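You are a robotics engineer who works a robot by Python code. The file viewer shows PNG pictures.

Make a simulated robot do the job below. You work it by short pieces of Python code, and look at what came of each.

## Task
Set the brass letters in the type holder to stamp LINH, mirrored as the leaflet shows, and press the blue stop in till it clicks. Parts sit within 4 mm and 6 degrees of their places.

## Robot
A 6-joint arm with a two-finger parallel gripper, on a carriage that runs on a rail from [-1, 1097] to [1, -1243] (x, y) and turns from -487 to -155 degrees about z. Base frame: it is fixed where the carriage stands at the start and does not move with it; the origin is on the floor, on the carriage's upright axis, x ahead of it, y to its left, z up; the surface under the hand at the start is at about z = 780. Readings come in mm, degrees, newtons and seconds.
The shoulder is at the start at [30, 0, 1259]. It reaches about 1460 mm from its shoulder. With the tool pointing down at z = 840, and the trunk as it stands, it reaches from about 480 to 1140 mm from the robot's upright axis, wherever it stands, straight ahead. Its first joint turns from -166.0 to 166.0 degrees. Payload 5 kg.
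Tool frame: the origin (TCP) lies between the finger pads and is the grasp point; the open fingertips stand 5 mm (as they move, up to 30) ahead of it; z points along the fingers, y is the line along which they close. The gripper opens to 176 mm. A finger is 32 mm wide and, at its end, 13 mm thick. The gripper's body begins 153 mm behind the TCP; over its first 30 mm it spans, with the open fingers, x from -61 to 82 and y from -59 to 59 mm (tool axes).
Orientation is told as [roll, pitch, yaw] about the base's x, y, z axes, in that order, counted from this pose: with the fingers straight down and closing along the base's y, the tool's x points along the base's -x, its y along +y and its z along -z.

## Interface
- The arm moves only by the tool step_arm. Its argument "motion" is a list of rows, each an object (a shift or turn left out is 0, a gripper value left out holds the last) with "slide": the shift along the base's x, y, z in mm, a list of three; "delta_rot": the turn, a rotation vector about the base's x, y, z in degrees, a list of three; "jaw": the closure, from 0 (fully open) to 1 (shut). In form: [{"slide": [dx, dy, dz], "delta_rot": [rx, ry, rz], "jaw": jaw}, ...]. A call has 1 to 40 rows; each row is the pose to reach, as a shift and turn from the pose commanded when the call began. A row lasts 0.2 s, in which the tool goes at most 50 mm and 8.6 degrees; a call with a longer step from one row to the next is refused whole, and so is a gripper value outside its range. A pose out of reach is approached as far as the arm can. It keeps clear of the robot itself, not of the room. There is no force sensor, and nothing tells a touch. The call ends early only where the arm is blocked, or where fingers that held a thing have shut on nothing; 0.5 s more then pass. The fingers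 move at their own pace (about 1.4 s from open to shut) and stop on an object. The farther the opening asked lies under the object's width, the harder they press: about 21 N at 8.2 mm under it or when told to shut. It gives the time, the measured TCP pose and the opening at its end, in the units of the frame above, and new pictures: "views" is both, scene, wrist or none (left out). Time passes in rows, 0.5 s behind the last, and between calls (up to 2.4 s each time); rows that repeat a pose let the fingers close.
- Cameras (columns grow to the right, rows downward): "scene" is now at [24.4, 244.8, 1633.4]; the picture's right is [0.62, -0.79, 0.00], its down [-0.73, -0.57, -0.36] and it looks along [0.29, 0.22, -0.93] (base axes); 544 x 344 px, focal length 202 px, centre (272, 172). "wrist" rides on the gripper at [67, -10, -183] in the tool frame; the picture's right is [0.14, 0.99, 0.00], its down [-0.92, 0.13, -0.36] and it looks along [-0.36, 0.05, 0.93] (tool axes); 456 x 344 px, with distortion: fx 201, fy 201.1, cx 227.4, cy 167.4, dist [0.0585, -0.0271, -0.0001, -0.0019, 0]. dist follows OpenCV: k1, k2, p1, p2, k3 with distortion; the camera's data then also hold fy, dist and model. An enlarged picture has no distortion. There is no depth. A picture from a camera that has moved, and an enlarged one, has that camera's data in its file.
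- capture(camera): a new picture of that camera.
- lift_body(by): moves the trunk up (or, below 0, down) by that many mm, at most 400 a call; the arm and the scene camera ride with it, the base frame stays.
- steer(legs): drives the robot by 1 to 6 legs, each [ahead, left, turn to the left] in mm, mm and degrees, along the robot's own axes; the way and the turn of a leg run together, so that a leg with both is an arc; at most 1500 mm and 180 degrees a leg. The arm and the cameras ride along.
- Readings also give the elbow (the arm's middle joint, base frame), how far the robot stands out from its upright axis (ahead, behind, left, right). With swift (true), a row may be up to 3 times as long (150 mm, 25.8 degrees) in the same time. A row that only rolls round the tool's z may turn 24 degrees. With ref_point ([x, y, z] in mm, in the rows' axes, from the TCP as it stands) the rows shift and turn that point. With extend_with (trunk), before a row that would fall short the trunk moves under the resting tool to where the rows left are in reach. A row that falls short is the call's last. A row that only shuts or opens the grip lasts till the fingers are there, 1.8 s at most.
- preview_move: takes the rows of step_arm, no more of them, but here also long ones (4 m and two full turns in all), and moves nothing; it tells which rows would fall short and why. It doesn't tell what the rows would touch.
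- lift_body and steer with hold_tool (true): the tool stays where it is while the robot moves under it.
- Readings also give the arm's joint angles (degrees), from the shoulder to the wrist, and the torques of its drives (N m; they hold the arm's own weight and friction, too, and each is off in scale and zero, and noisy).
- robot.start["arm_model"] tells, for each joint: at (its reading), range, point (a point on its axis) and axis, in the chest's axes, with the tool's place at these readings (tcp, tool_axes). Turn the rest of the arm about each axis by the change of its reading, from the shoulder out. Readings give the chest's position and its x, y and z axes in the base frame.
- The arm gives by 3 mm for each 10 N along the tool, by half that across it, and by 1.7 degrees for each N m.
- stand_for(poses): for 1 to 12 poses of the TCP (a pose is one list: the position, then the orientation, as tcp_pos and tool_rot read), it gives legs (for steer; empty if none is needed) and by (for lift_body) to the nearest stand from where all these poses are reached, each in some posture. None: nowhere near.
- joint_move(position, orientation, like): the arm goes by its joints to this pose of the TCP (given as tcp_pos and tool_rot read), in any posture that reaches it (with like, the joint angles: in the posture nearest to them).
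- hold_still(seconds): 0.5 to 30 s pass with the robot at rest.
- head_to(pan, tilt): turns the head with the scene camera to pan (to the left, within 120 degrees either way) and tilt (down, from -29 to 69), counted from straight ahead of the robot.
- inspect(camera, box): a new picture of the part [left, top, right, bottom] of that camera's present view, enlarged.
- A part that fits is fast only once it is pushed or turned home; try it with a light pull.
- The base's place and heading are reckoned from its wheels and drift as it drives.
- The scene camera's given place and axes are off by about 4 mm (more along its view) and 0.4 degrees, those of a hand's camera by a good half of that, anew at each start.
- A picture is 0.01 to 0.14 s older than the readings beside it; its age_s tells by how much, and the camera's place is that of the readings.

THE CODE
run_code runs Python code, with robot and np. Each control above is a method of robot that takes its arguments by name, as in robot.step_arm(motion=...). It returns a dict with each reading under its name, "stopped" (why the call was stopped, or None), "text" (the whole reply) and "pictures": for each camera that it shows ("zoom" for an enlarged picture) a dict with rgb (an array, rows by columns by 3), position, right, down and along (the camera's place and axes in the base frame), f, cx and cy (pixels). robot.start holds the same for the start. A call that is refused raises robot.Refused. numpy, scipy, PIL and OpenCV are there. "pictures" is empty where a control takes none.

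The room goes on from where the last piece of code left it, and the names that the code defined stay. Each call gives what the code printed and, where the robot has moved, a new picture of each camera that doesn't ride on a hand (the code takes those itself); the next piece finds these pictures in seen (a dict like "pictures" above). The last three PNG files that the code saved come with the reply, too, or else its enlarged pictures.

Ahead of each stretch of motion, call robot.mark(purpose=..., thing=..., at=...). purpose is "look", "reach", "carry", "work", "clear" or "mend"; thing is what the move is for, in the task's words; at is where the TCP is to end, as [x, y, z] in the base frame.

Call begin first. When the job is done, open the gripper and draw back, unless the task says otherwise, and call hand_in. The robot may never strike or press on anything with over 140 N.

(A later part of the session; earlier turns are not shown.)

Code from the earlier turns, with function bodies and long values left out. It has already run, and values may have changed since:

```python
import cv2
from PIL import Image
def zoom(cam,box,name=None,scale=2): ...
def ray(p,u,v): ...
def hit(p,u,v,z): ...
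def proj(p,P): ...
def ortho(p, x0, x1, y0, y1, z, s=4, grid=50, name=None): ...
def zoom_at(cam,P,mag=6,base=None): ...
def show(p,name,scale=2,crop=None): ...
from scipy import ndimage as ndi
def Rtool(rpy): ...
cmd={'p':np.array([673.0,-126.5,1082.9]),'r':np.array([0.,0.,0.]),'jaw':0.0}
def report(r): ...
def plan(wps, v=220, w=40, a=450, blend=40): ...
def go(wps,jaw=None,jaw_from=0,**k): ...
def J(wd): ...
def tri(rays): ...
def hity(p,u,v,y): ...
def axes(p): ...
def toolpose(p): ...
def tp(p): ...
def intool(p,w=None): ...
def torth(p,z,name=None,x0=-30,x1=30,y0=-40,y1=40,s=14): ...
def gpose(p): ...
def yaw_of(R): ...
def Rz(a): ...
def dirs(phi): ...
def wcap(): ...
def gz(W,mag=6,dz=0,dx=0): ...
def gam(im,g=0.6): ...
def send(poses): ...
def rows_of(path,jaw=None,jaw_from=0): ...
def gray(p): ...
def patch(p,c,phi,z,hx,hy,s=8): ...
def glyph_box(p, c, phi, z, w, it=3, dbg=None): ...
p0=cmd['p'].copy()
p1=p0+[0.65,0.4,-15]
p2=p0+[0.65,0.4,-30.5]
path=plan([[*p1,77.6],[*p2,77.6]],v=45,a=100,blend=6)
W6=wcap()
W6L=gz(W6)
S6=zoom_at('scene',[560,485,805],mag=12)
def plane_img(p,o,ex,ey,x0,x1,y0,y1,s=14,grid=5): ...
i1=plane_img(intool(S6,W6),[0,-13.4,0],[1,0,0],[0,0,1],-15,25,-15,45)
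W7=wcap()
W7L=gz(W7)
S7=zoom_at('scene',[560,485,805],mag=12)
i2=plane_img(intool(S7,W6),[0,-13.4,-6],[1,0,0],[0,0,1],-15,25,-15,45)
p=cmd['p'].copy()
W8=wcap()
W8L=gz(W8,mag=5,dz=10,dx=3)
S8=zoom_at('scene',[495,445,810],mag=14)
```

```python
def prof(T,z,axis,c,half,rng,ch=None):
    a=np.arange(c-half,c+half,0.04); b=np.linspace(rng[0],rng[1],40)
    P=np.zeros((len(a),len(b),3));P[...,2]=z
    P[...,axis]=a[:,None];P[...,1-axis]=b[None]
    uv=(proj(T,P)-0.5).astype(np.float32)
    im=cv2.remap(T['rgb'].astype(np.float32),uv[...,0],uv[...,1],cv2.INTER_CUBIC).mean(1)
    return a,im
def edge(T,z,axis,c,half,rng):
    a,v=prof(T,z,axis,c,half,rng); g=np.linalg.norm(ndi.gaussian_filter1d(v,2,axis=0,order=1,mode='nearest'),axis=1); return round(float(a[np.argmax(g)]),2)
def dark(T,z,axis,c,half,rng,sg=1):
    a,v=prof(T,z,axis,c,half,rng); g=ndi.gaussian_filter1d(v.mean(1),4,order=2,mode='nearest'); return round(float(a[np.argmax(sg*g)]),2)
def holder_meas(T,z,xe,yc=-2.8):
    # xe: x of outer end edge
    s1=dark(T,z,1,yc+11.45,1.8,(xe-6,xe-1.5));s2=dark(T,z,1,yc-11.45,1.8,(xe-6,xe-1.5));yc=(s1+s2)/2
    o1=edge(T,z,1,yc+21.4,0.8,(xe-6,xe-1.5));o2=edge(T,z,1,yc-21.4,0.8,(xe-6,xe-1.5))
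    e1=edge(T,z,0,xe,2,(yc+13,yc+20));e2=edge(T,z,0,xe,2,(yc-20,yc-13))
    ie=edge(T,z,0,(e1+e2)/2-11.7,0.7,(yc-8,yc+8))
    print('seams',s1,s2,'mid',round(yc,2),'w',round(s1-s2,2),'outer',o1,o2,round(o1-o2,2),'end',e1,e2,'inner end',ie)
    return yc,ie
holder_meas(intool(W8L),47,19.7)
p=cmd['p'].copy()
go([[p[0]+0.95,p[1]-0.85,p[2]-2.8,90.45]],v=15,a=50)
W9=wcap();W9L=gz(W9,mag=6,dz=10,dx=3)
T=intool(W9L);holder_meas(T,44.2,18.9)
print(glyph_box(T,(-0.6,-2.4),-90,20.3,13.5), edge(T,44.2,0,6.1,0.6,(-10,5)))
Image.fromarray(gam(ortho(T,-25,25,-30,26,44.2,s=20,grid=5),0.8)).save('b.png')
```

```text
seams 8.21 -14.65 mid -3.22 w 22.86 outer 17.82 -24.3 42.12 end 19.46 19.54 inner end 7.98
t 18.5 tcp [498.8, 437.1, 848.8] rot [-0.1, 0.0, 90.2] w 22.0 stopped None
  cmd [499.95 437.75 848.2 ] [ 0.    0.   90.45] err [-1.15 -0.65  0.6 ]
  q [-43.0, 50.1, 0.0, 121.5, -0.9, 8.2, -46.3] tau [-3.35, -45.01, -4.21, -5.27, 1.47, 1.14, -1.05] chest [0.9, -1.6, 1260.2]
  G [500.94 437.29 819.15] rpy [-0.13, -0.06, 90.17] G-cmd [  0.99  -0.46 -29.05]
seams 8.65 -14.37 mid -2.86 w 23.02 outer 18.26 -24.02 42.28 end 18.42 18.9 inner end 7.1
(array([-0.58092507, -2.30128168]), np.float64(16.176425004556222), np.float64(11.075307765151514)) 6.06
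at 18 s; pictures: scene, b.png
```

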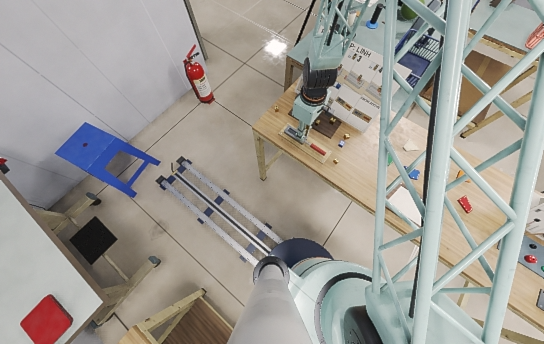

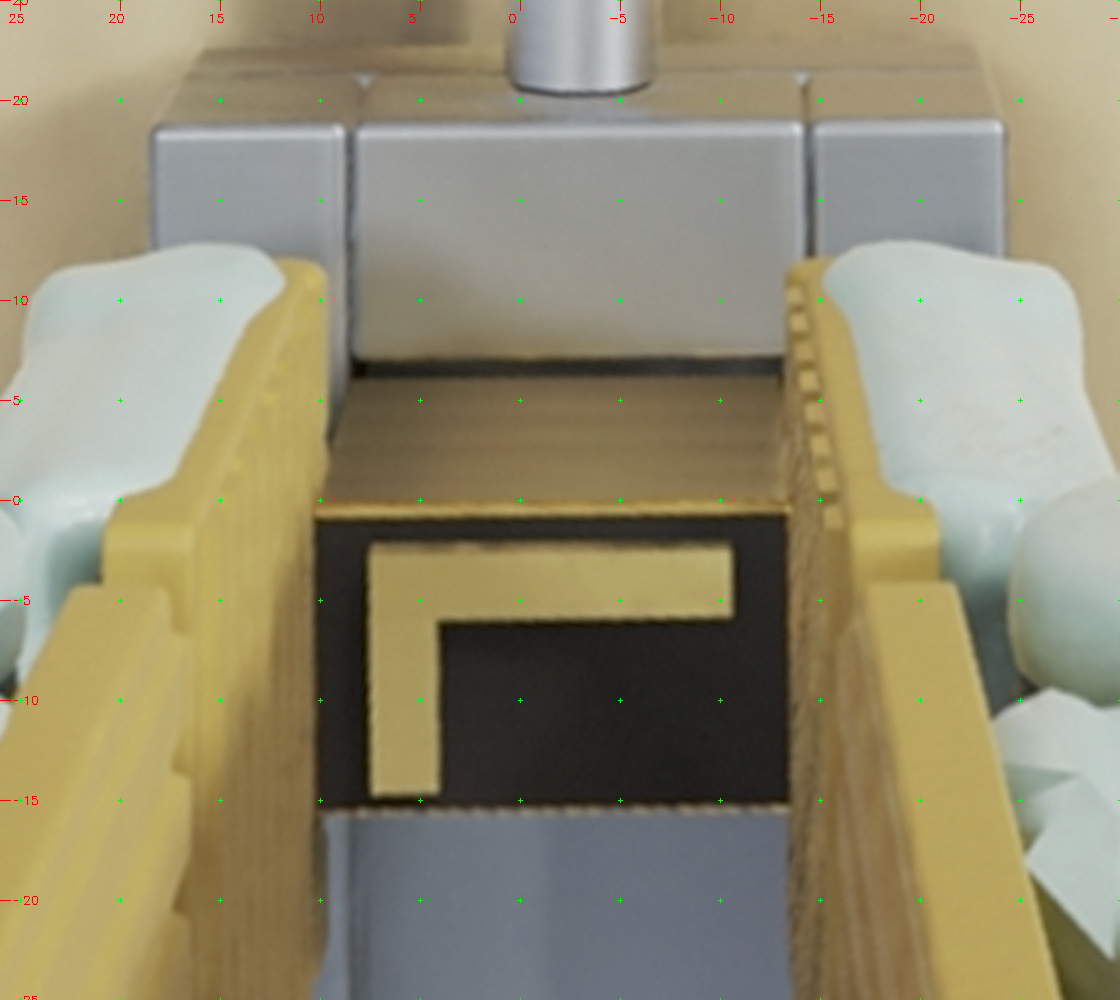

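```python
p=cmd['p'].copy()
send([(p+d,[0,0,90.45],None) for d in ([0.55,0,-0.2],[0.55,0,-1],[0.55,0,-2.6],[0.55,0,-4],[0.55,0,-4.6])])
W10=wcap();W10L=gz(W10,mag=6,dz=10,dx=3)
T=intool(W10L);holder_meas(T,39.6,18.7)
print(glyph_box(T,(-0.6,-2.4),-90,20.3,13.5))
Image.fromarray(gam(ortho(T,-25,25,-30,26,39.6,s=20,grid=5),0.8)).save('b.png')
S10=zoom_at('scene',[495,445,810],mag=14); show(S10,'c.png')
```

```text
t 19.5 tcp [499.3, 436.0, 844.6] rot [0.0, 0.0, 90.3] w 22.0 stopped None
  cmd [500.5  437.75 843.6 ] [ 0.    0.   90.45] err [-1.2  -1.75  1.  ]
  q [-42.9, 50.7, 0.0, 121.2, -0.4, 8.1, -47.0] tau [-1.5, -45.64, -2.69, -6.89, -0.31, 0.72, 0.1] chest [0.9, -1.4, 1260.1]
  G [501.87 436.24 813.75] rpy [-0.06, -0.05, 90.27] G-cmd [  1.37  -1.51 -29.85]
seams 9.81 -13.25 mid -1.72 w 23.06 outer 19.48 -22.96 42.44 end 18.7 19.18 inner end 7.34
(array([-0.5767606 , -2.28615341]), np.float64(16.176434982836916), np.float64(11.125938712014662))
at 20 s; pictures: scene, b.png, c.png
```

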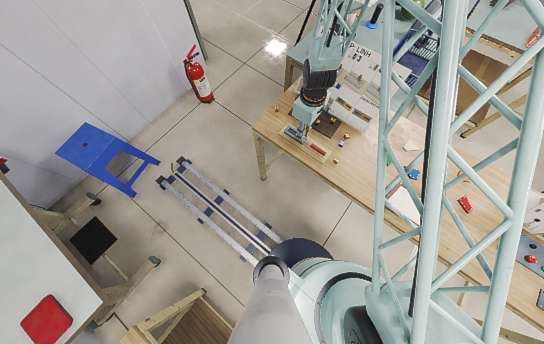

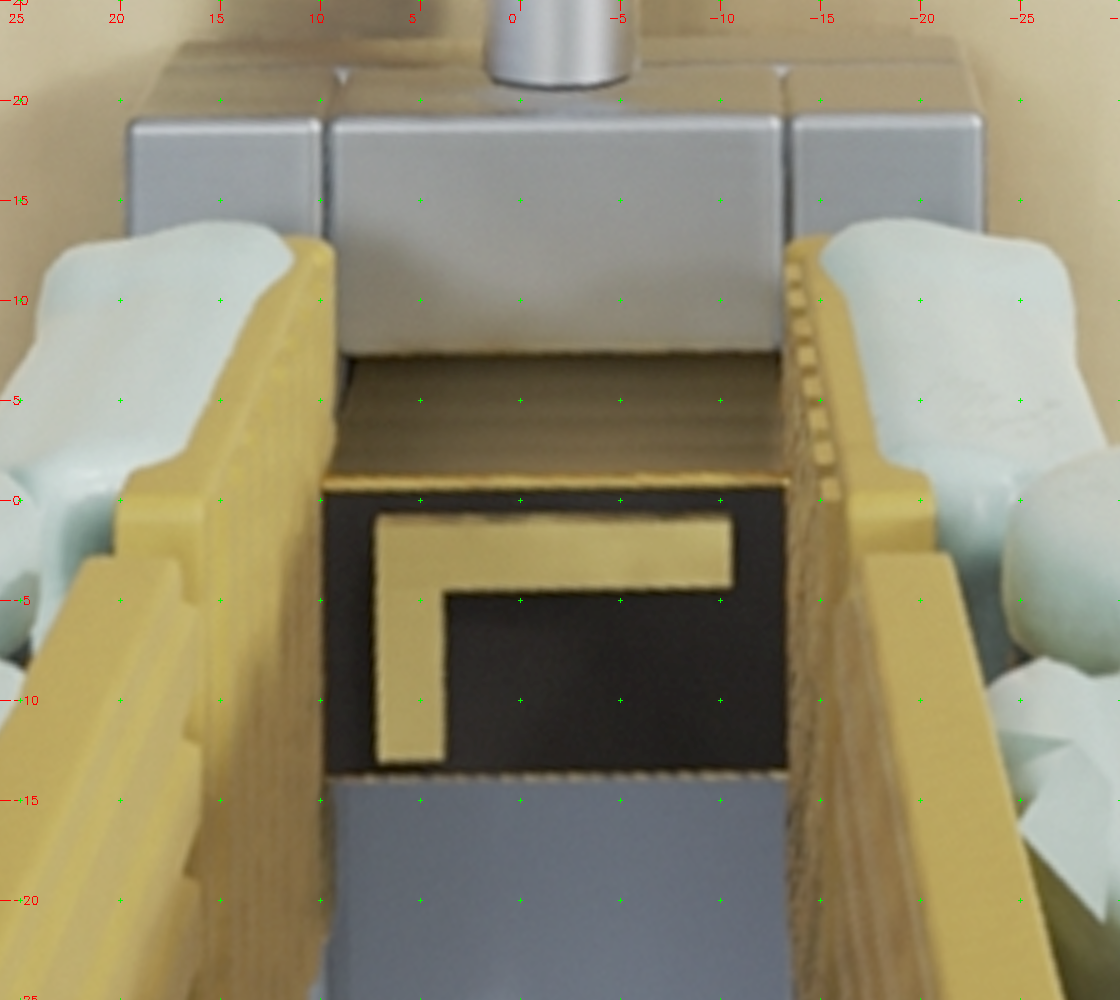

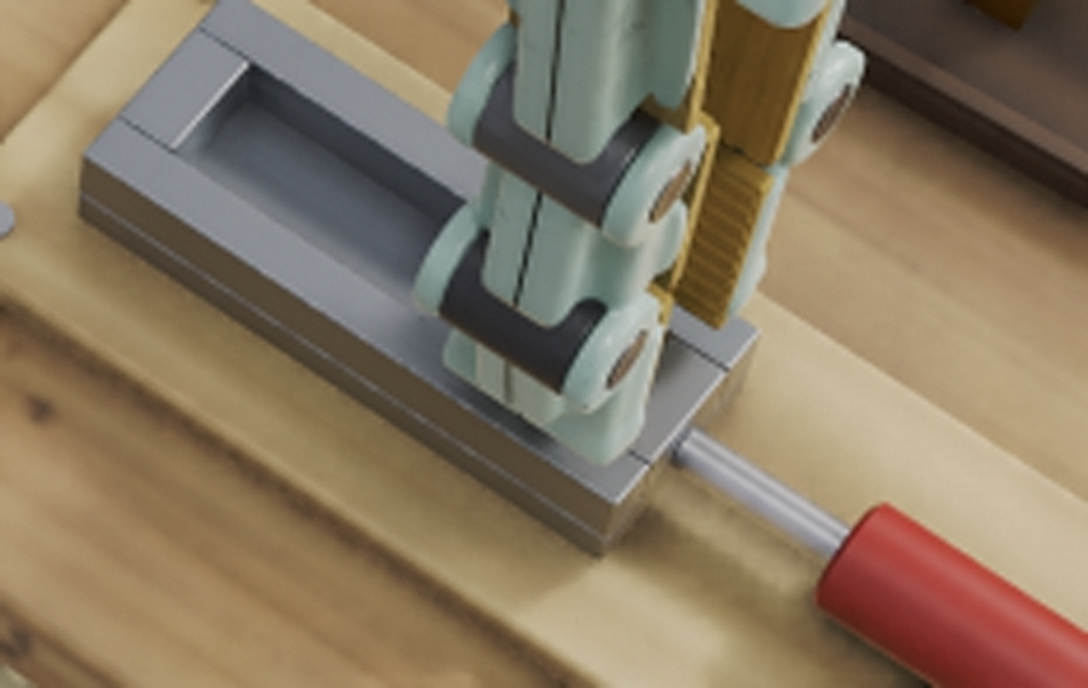

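```python
p=cmd['p'].copy()
go([[p[0]-0.4,p[1]-0.3,835.8,90.45]],v=18,a=60)
W11=wcap();W11L=gz(W11,mag=6,dz=10,dx=3)
T=intool(W11L);holder_meas(T,31.8,18.7)
print(glyph_box(T,(-0.6,-2.4),-90,20.3,13.5))
Image.fromarray(gam(ortho(T,-25,25,-30,26,31.8,s=20,grid=5),0.8)).save('b.png')
S11=zoom_at('scene',[495,445,810],mag=14); show(S11,'c.png')
def preview(path):
    rows=[{'slide':[float(x) for x in q[:3]-cmd['p']],'delta_rot':[0,0,float(q[3]-cmd['r'][2])]} for q in path]
    print(len(rows),robot.preview_move(motion=rows)['text'])
p=cmd['p'].copy()
preview(plan([[p[0],p[1],875,90.45],[494,251,875,167.9],[494,251,845,167.9]],v=150,a=250,blend=20))
```

```text
t 20.5 tcp [500.4, 436.0, 839.0] rot [0.0, 0.1, 90.2] w 22.0 stopped None
  cmd [500.1  437.45 835.8 ] [ 0.    0.   90.45] err [ 0.3  -1.45  3.2 ]
  q [-42.9, 51.2, 0.0, 121.2, -0.5, 7.6, -46.9] tau [-2.0, -43.95, -3.16, -5.72, -0.3, 0.41, 0.3] chest [0.8, -1.6, 1260.2]
  G [503.41 436.98 807.79] rpy [-0.09, 0.0, 90.15] G-cmd [  3.31  -0.47 -28.01]
seams 9.57 -13.25 mid -1.84 w 22.82 outer 19.12 -22.88 42.0 end 18.14 18.58 inner end 6.96
(array([-0.59083064, -2.29847541]), np.float64(16.178604616258745), np.float64(11.07681783824641))
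15 every row is in reach
at 21 s; pictures: scene, b.png, c.png
```

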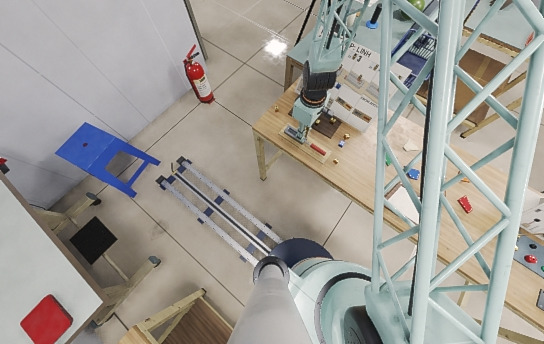

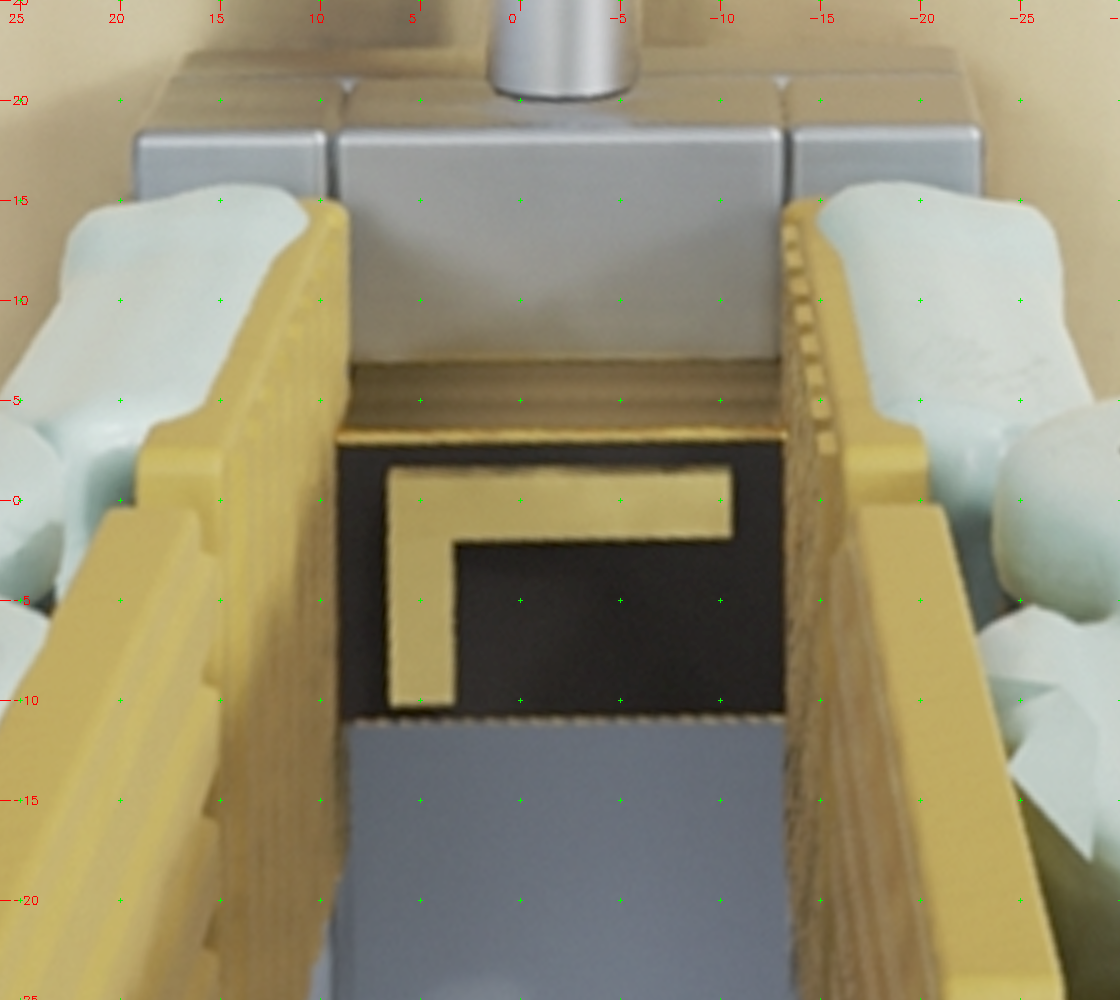

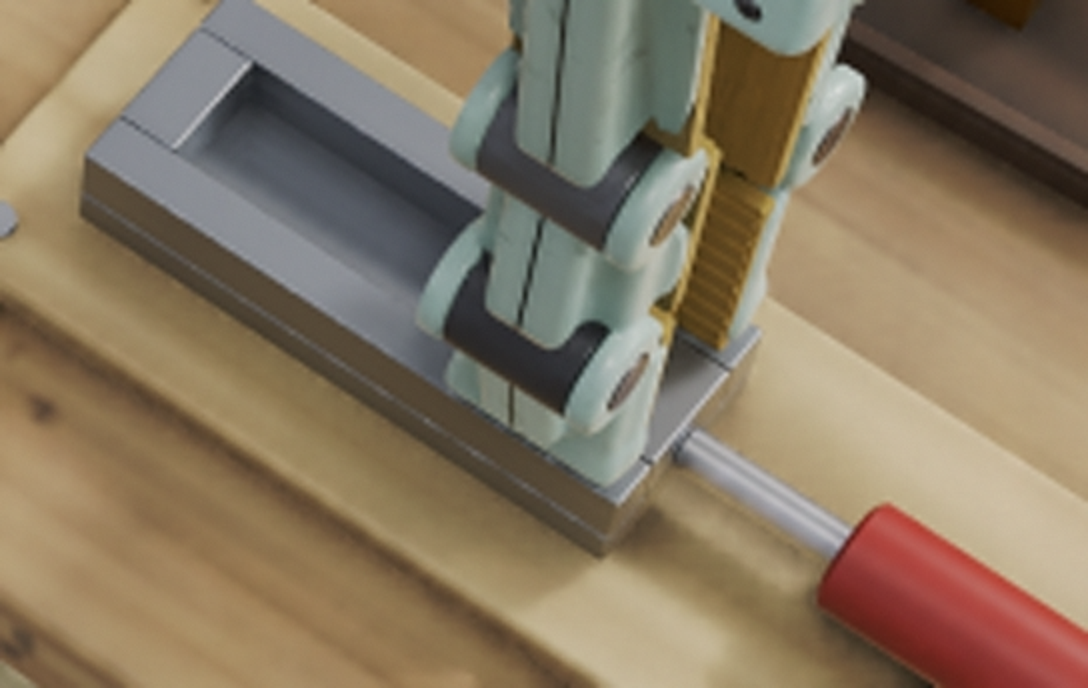

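```python
p=cmd['p'].copy()
robot.mark(purpose='clear',thing='brass letter L',at=[float(p[0]),float(p[1]),868.0])
send([(p,[0,0,90.45],J(33))])
W12=wcap();W12L=gz(W12,mag=6,dz=10,dx=3);T=intool(W12L)
holder_meas(T,31.8,18.7);print(glyph_box(T,(-0.6,-2.4),-90,20.3,13.5))
Image.fromarray(gam(ortho(T,-25,25,-30,26,21,s=20,grid=5),0.8)).save('c.png')
robot.mark(purpose='reach',thing='brass letter I',at=[492.7,250.4,819.0])
go([[p[0],p[1],872,92],[492.7,250.4,872,166],[492.7,250.4,842,168]],v=140,a=220,blend=18)
W13=wcap();W13I=gz(W13,mag=5,dz=12,dx=6);show(W13I,'a.png',2.5)
Image.fromarray(gam(ortho(intool(W13I),-20,30,-30,26,40,s=20,grid=5),0.9)).save('b.png')
```

```text
t 21.3 tcp [500.4, 436.1, 836.0] rot [-0.1, 0.0, 90.2] w 33.3 stopped None
  cmd [500.1  437.45 835.8 ] [ 0.    0.   90.45] err [ 0.3  -1.35  0.2 ]
  q [-42.9, 51.3, 0.0, 121.2, -0.7, 7.5, -46.7] tau [-1.03, -44.6, -3.53, -6.28, -0.18, 0.69, -0.03] chest [0.8, -1.5, 1260.1]
  G [502.97 436.54 807.5 ] rpy [-0.11, -0.1, 90.14] G-cmd [  2.87  -0.91 -28.3 ]
seams 9.65 -13.25 mid -1.8 w 22.9 outer 19.28 -22.96 42.24 end 17.98 18.42 inner end 6.72
(array([-0.85260409, -2.28402087]), np.float64(16.256163008028572), np.float64(11.125437682884492))
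t 24.8 tcp [491.0, 249.2, 843.1] rot [0.1, 0.2, 167.8] w 33.3 stopped None
  cmd [492.7 250.4 842. ] [  0.   0. 168.] err [-1.7 -1.2  1.1]
  q [-28.4, 49.3, 0.0, 136.0, 1.4, -5.5, -140.8] tau [-1.73, -40.7, -3.66, -0.67, -0.13, 0.81, 0.01] chest [0.7, -1.5, 1260.2]
  G [489.83 250.29 813.79] rpy [-0.04, 0.18, 167.77] G-cmd [ -2.87  -0.11 -28.21]
at 25 s; pictures: scene, c.png, a.png, b.png
```

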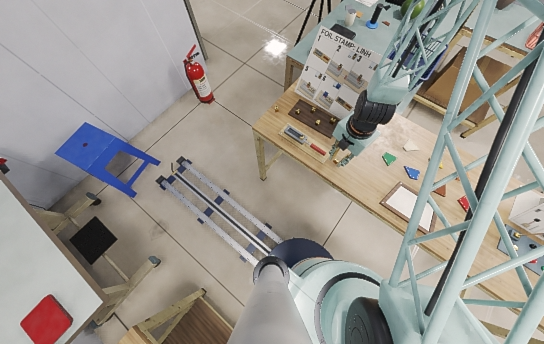

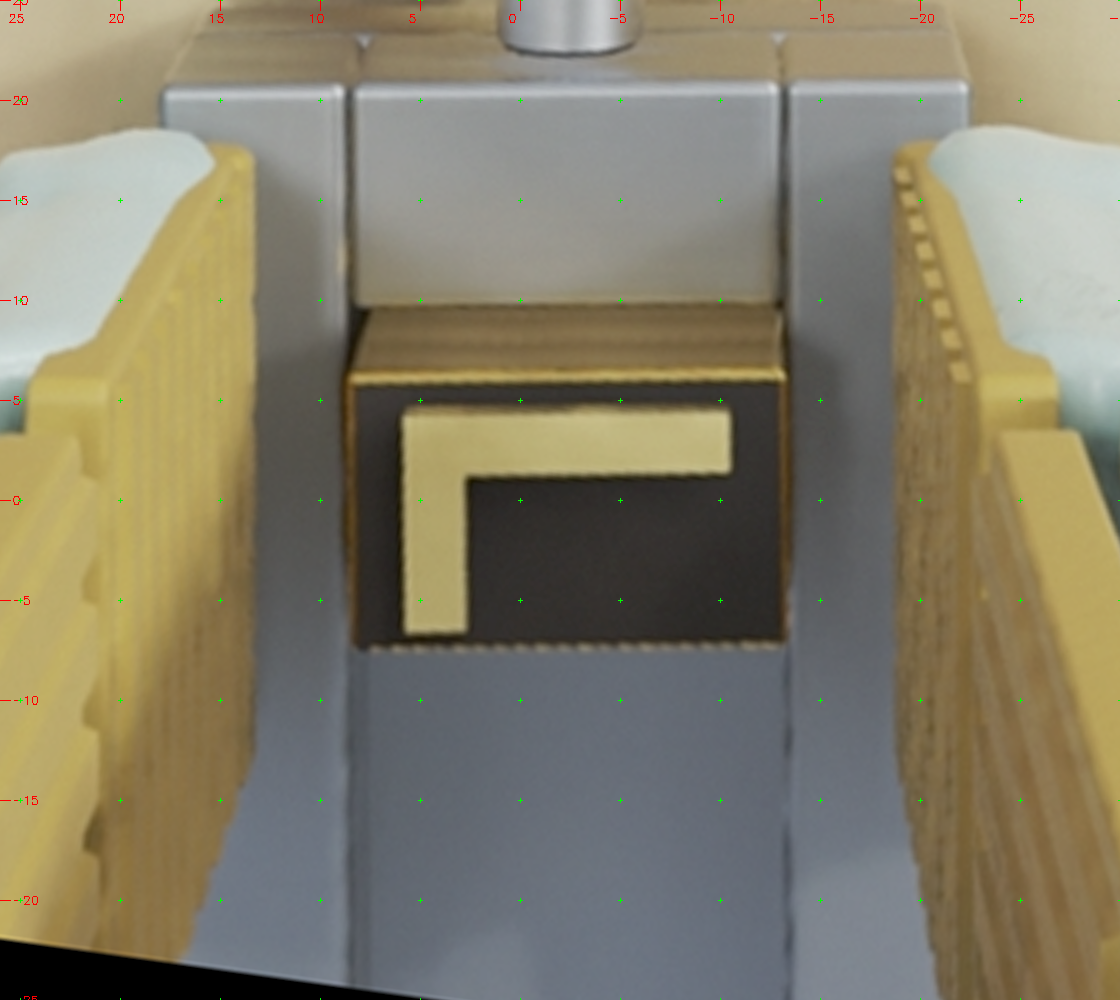

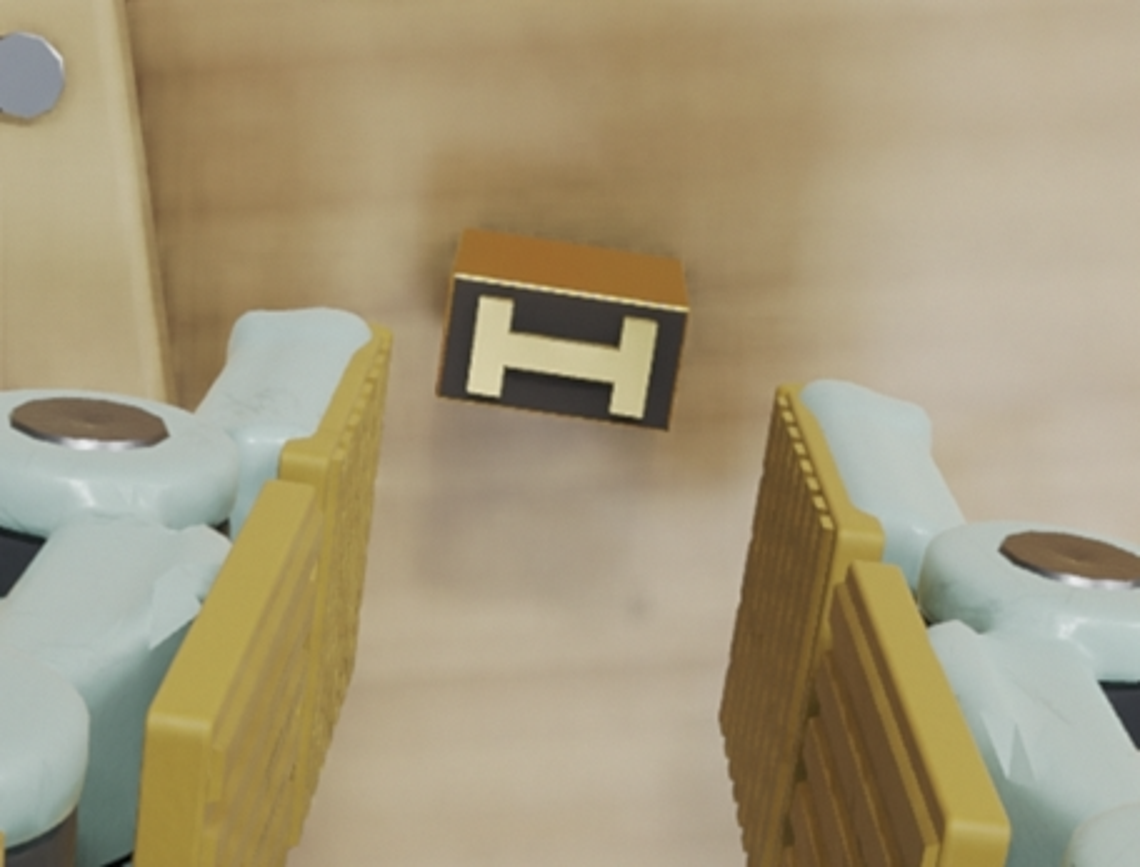

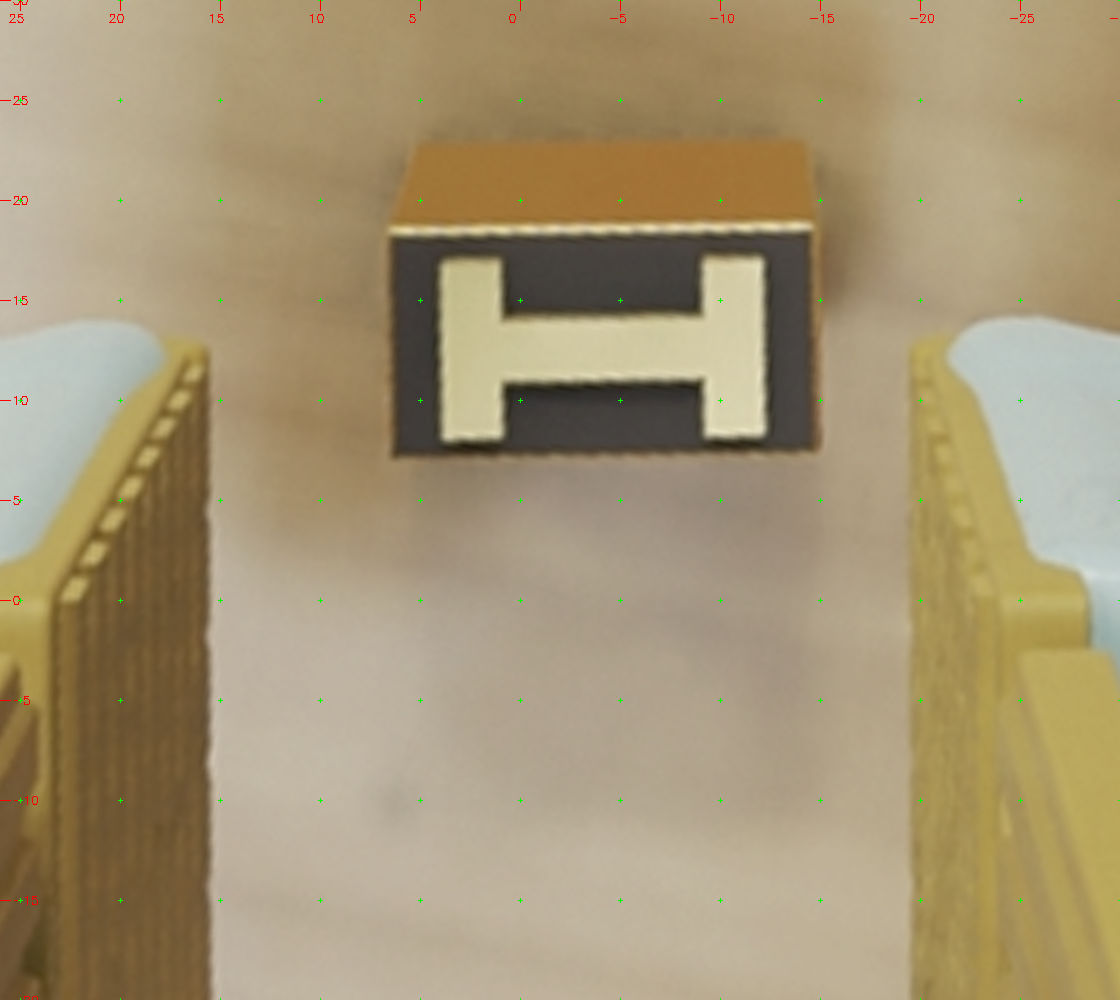

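```python
print(glyph_box(intool(W13I),(12.5,-4.2),-89.3,41.3,11.8))
def tvec(dx,dy,dz=0): return Rtool([0,0,cmd['r'][2]])@np.array([dx,dy,dz])
def grasp(dx,dy,dz,dyaw):
    p0=cmd['p'].copy(); y=cmd['r'][2]+dyaw; p1=p0+tvec(dx,dy,min(dz*0.4,10)); p2=p0+tvec(dx,dy,dz)
    path=plan([[*p1,y],[*p2,y]],v=40,a=100,blend=5)
    return send(rows_of(path)+[(p2,[0,0,y],1.0)]*2)
grasp(2.3,-1.8,23.2,-0.3)
W14=wcap();W14I=gz(W14,dx=4);T=intool(W14I)
print(glyph_box(T,(10.3,-2.4),-89.5,18,11.8))
Image.fromarray(gam(ortho(T,-10,30,-25,20,18.8,s=20,grid=5),0.8)).save('b.png')
S14=zoom_at('scene',[500,250,800],mag=14); show(S14,'c.png')
```

```text
(array([12.18401884, -3.9579481 ]), np.float64(16.202694608511283), np.float64(8.98837618553528))
t 27.1 tcp [494.7, 251.6, 818.8] rot [0.0, 0.3, 167.8] w 21.9 stopped None
  cmd [495.32 251.68 818.8 ] [  0.    0.  167.7] err [-0.62 -0.08  0.  ]
  q [-28.4, 52.0, 0.0, 135.0, 1.3, -7.1, -140.7] tau [-1.15, -39.86, -3.67, -0.88, -0.03, 0.64, 0.05] chest [0.8, -1.5, 1260.1]
  G [495.26 252.52 789.11] rpy [0.01, 0.25, 167.71] G-cmd [ -0.07   0.84 -29.69]
(array([ 8.362821  , -2.30715665]), np.float64(16.21841238277606), np.float64(9.06403769662087))
at 27 s; pictures: scene, b.png, c.png
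```

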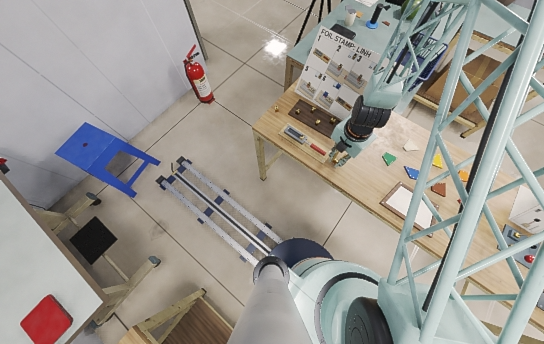

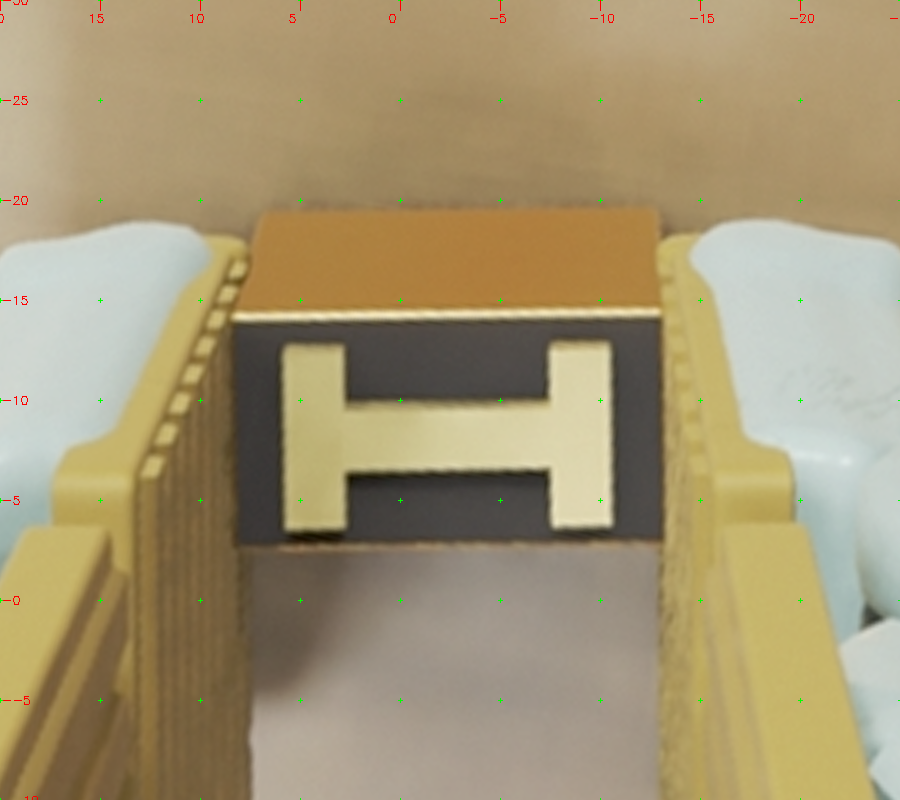

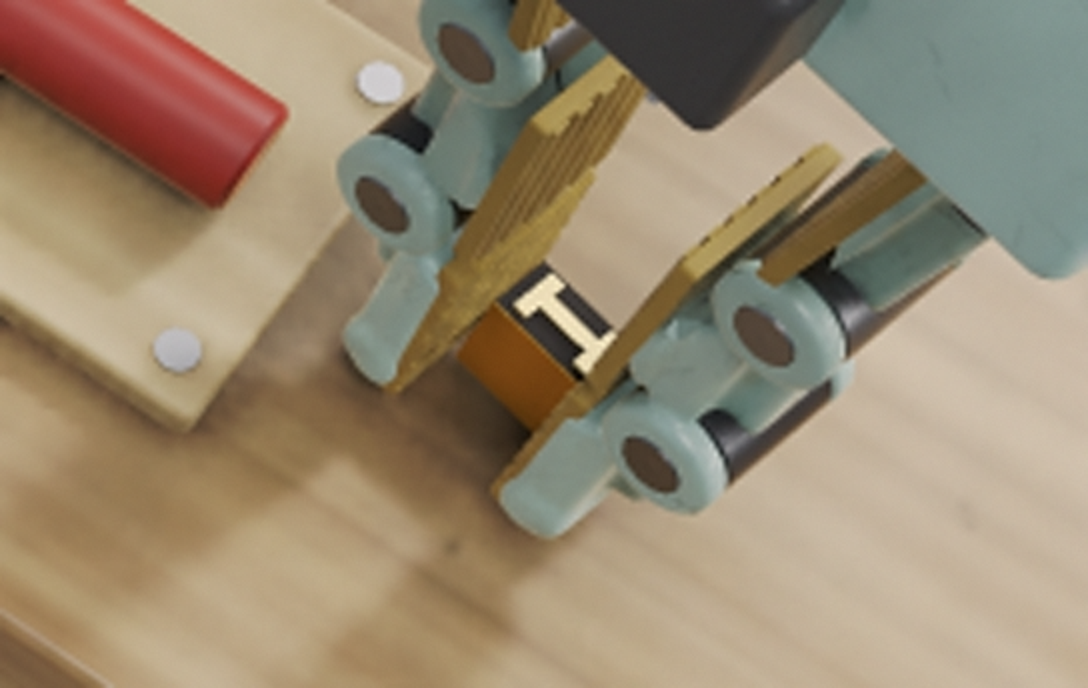

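```python
robot.mark(purpose='carry',thing='brass letter I',at=[499.8,460.5,833.5])
ref=glyph_box(T,(8.4,-2.3),-89.5,18,11.8)
p=cmd['p'].copy()
go([[p[0],p[1],p[2]+7,cmd['r'][2]]],v=30,a=100)
W15=wcap();now=glyph_box(intool(gz(W15,dx=4)),(8.4,-2.3),-89.5,18,11.8);print(ref,now)
if np.linalg.norm(now[0]-ref[0])<0.08:
    go([[p[0],p[1],864,166],[499.8,461.05,864,90.45],[499.8,461.05,848,90.45]],v=80,w=30,a=110,blend=14)
    W16=wcap();W16I=gz(W16,mag=4.5,dz=10,dx=18);T=intool(W16I)
    print(glyph_box(intool(gz(W16,dx=4)),(8.4,-2.3),-89.5,18,11.8))
    holder_meas(T,44,41.8)
    Image.fromarray(gam(ortho(T,-10,48,-30,26,44,s=16,grid=5),0.8)).save('b.png')
    S16=zoom_at('scene',[495,460,810],mag=12); show(S16,'c.png')
```

```text
t 28.2 tcp [495.7, 251.5, 827.0] rot [0.0, 0.3, 167.8] w 21.9 stopped None
  cmd [495.32 251.68 825.8 ] [  0.    0.  167.7] err [ 0.38 -0.18  1.2 ]
  q [-28.5, 51.1, 0.0, 135.1, 1.4, -6.4, -140.7] tau [-1.1, -40.3, -3.01, 0.77, -0.01, 0.72, 0.0] chest [0.7, -1.5, 1260.1]
  G [495.3  252.95 797.26] rpy [0.02, 0.2, 167.63] G-cmd [-2.000e-02  1.270e+00 -2.854e+01]
(array([ 8.35938624, -2.30665619]), np.float64(16.214501092453478), np.float64(9.066341404698921)) (array([ 8.35469136, -2.30365791]), np.float64(16.204070984926595), np.float64(9.056658050601987))
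t 32.4 tcp [499.8, 458.7, 849.1] rot [0.0, -0.5, 90.5] w 21.9 stopped None
  cmd [499.8  461.05 848.  ] [ 0.    0.   90.45] err [ 0.   -2.35  1.1 ]
  q [-44.1, 50.5, 0.0, 119.7, 2.0, 9.5, -48.4] tau [-0.78, -44.55, -4.32, -7.22, -0.12, 0.54, 0.05] chest [0.8, -1.5, 1260.1]
  G [500.52 458.8  819.54] rpy [0.03, -0.53, 90.51] G-cmd [  0.72  -2.25 -28.46]
(array([ 8.3705757 , -2.27324901]), np.float64(16.2788450259418), np.float64(9.01046325219544))
seams 9.57 -13.41 mid -1.92 w 22.98 outer 19.24 -23.12 42.36 end 40.96 41.48 inner end 29.74
at 32 s; pictures: scene, b.png, c.png
```

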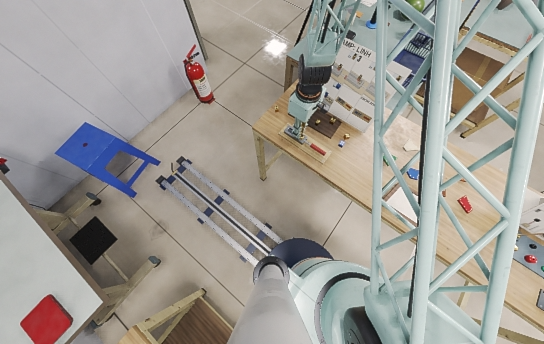

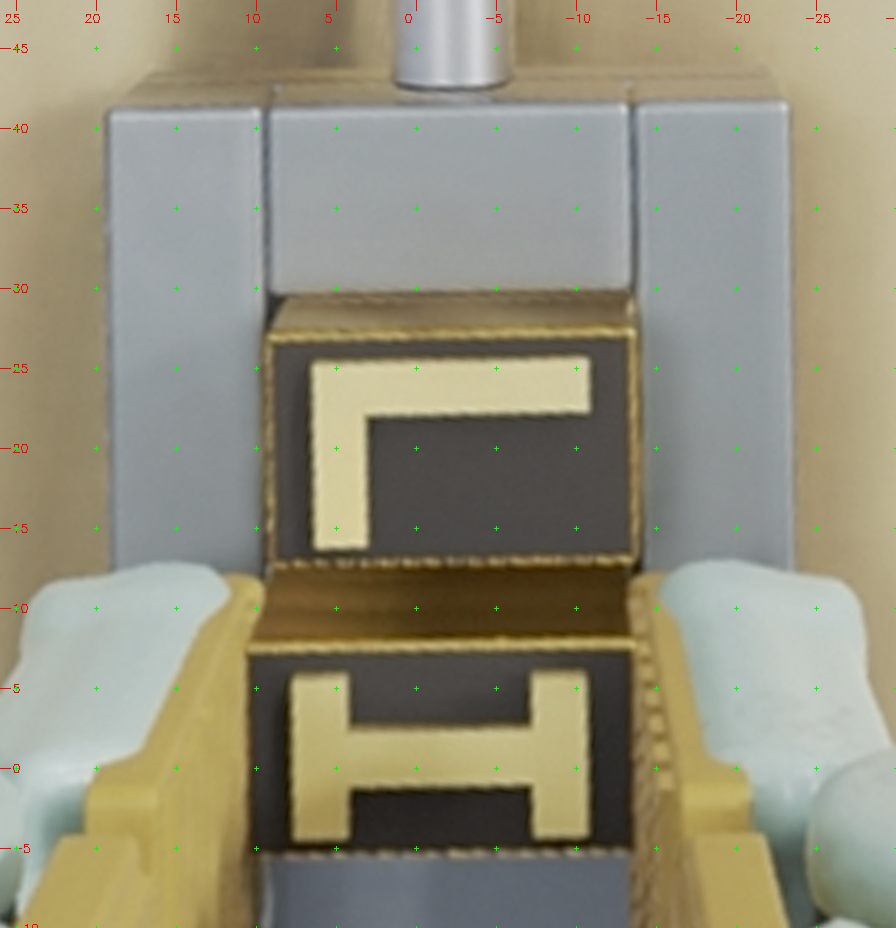

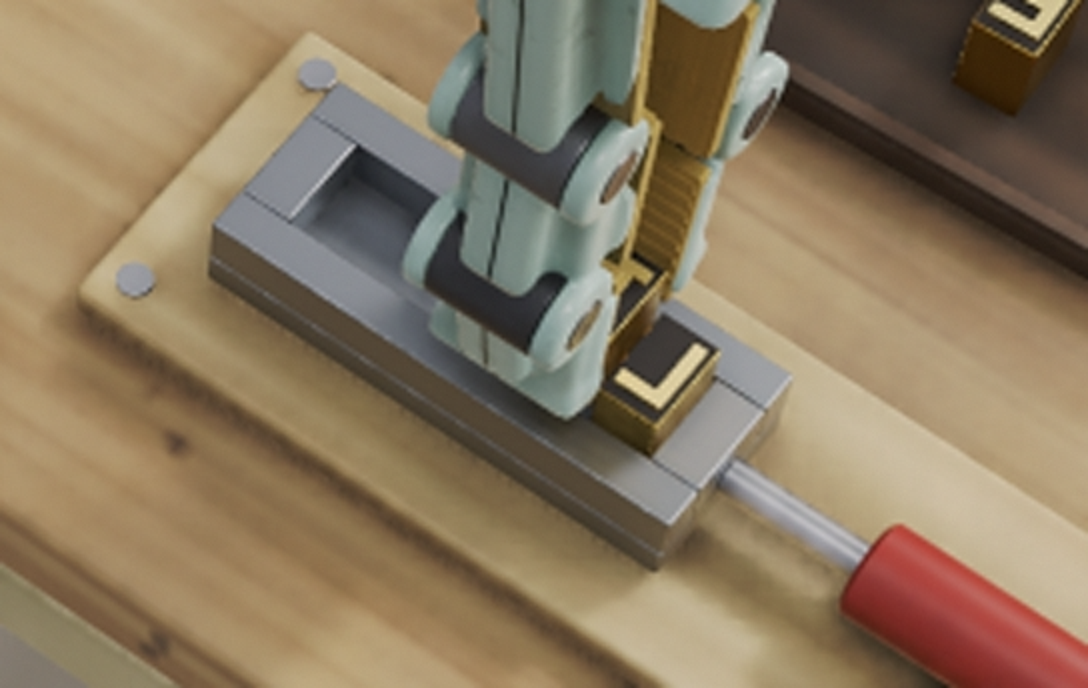

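```python
p=cmd['p'].copy()
send([(p+d,[0,0,90.25],None) for d in ([0,0.3,-0.6],[0,0.5,-2],[0,0.5,-4],[0,0.5,-5.8],[0,0.5,-6.5])])
W17=wcap();W17I=gz(W17,mag=4.5,dz=10,dx=18);T=intool(W17I)
print(glyph_box(intool(gz(W17,dx=4)),(8.4,-2.3),-89.5,18,11.8))
holder_meas(T,37.5,41.8)
Image.fromarray(gam(ortho(T,-10,48,-30,26,37.5,s=16,grid=5),0.8)).save('b.png')
S17=zoom_at('scene',[495,460,810],mag=12); show(S17,'c.png')
```

```text
t 33.7 tcp [499.8, 461.1, 842.5] rot [0.1, 0.4, 90.0] w 21.9 stopped None
  cmd [499.8  461.55 841.5 ] [ 0.    0.   90.25] err [ 0.   -0.45  1.  ]
  q [-44.5, 51.2, 0.0, 119.0, -0.7, 10.0, -44.8] tau [-0.48, -45.11, -3.04, -7.03, 0.0, 1.08, 0.1] chest [0.9, -1.4, 1260.1]
  G [501.75 461.25 812.58] rpy [0.14, 0.2, 89.99] G-cmd [  1.95  -0.3  -28.92]
(array([ 8.3406274 , -2.29067116]), np.float64(16.271842995713964), np.float64(8.992658297479423))
seams 8.93 -14.01 mid -2.54 w 22.94 outer 18.58 -23.7 42.28 end 43.08 43.32 inner end 31.76
at 34 s; pictures: scene, b.png, c.png
```

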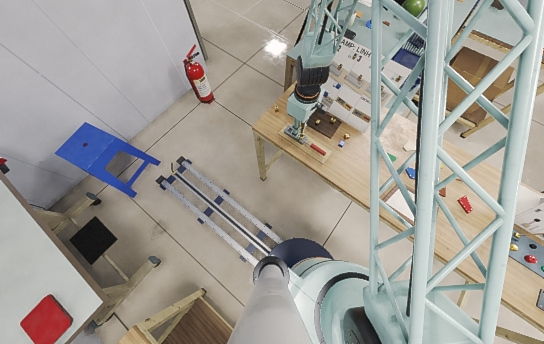

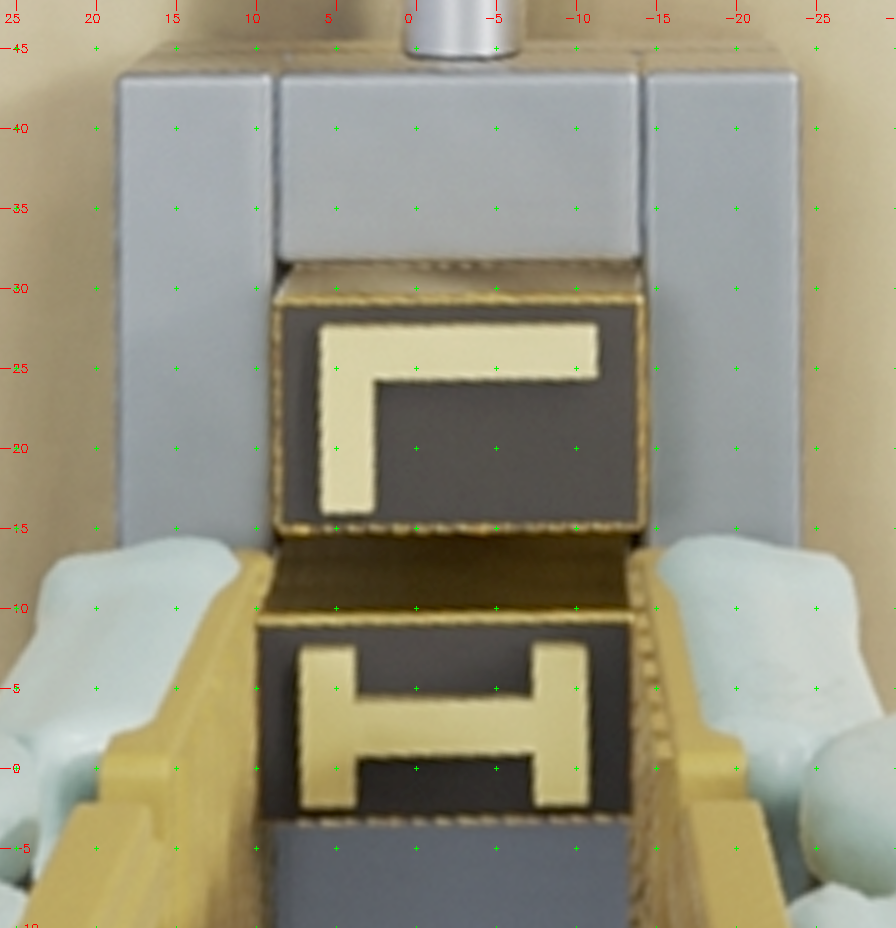

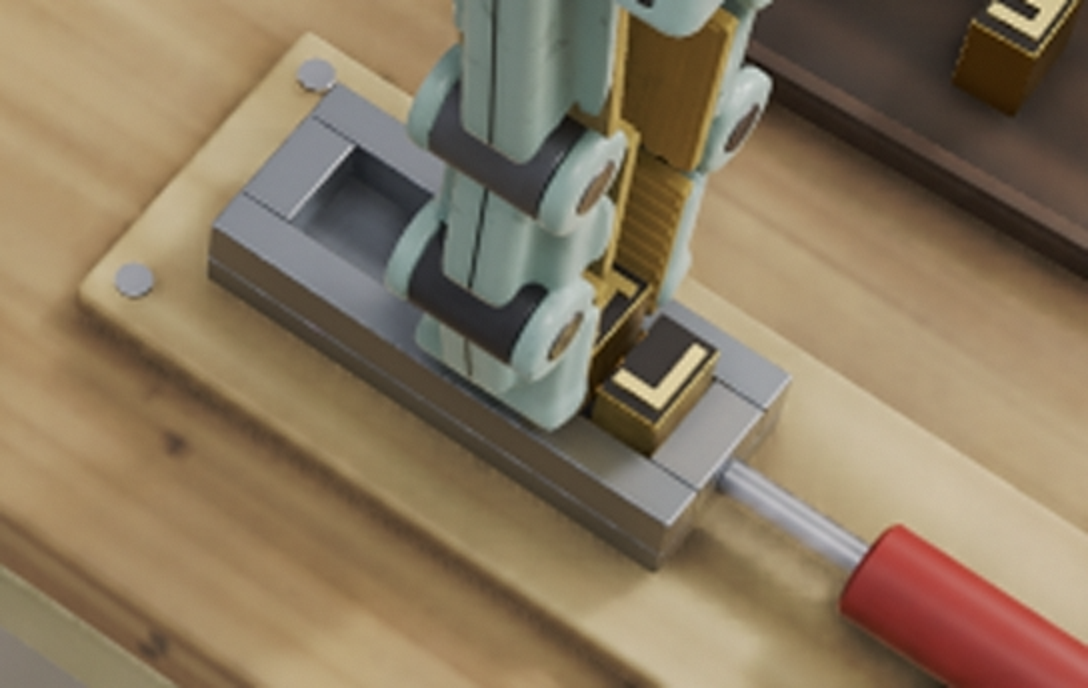

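```python
p=cmd['p'].copy()
go([[p[0]+0.15,p[1]-1.9,834.2,90.35]],v=16,a=50)
W18=wcap();W18I=gz(W18,mag=4.5,dz=10,dx=18);T=intool(W18I)
print(glyph_box(intool(gz(W18,dx=4)),(8.4,-2.3),-89.5,18,11.8))
print('L',glyph_box(intool(gz(W18,dx=15)),(22.6,-2.3),-89.5,18.5,13.5))
holder_meas(T,30.2,41.5)
Image.fromarray(gam(ortho(T,-10,48,-30,26,19,s=16,grid=5),0.8)).save('b.png')
S18=zoom_at('scene',[495,460,810],mag=12); show(S18,'c.png')
```

```text
t 34.5 tcp [498.6, 458.7, 837.0] rot [0.1, 0.3, 90.1] w 21.9 stopped None
  cmd [499.95 459.65 834.2 ] [ 0.    0.   90.35] err [-1.35 -0.95  2.8 ]
  q [-44.3, 51.7, 0.0, 119.0, -0.4, 9.6, -45.4] tau [-2.01, -44.93, -3.81, -7.15, 0.0, 0.9, 0.03] chest [0.8, -1.5, 1260.2]
  G [502.42 458.75 806.06] rpy [0.02, 0.2, 89.95] G-cmd [  2.47  -0.9  -28.14]
(array([ 8.32530185, -2.28766743]), np.float64(16.271842995713964), np.float64(8.998544232922733))
L (array([22.82815875, -2.34919984]), np.float64(16.1844294113641), np.float64(10.886699517876561))
seams 9.41 -13.37 mid -1.98 w 22.78 outer 18.98 -22.98 41.96 end 41.22 41.5 inner end 30.04
at 35 s; pictures: scene, b.png, c.png
```

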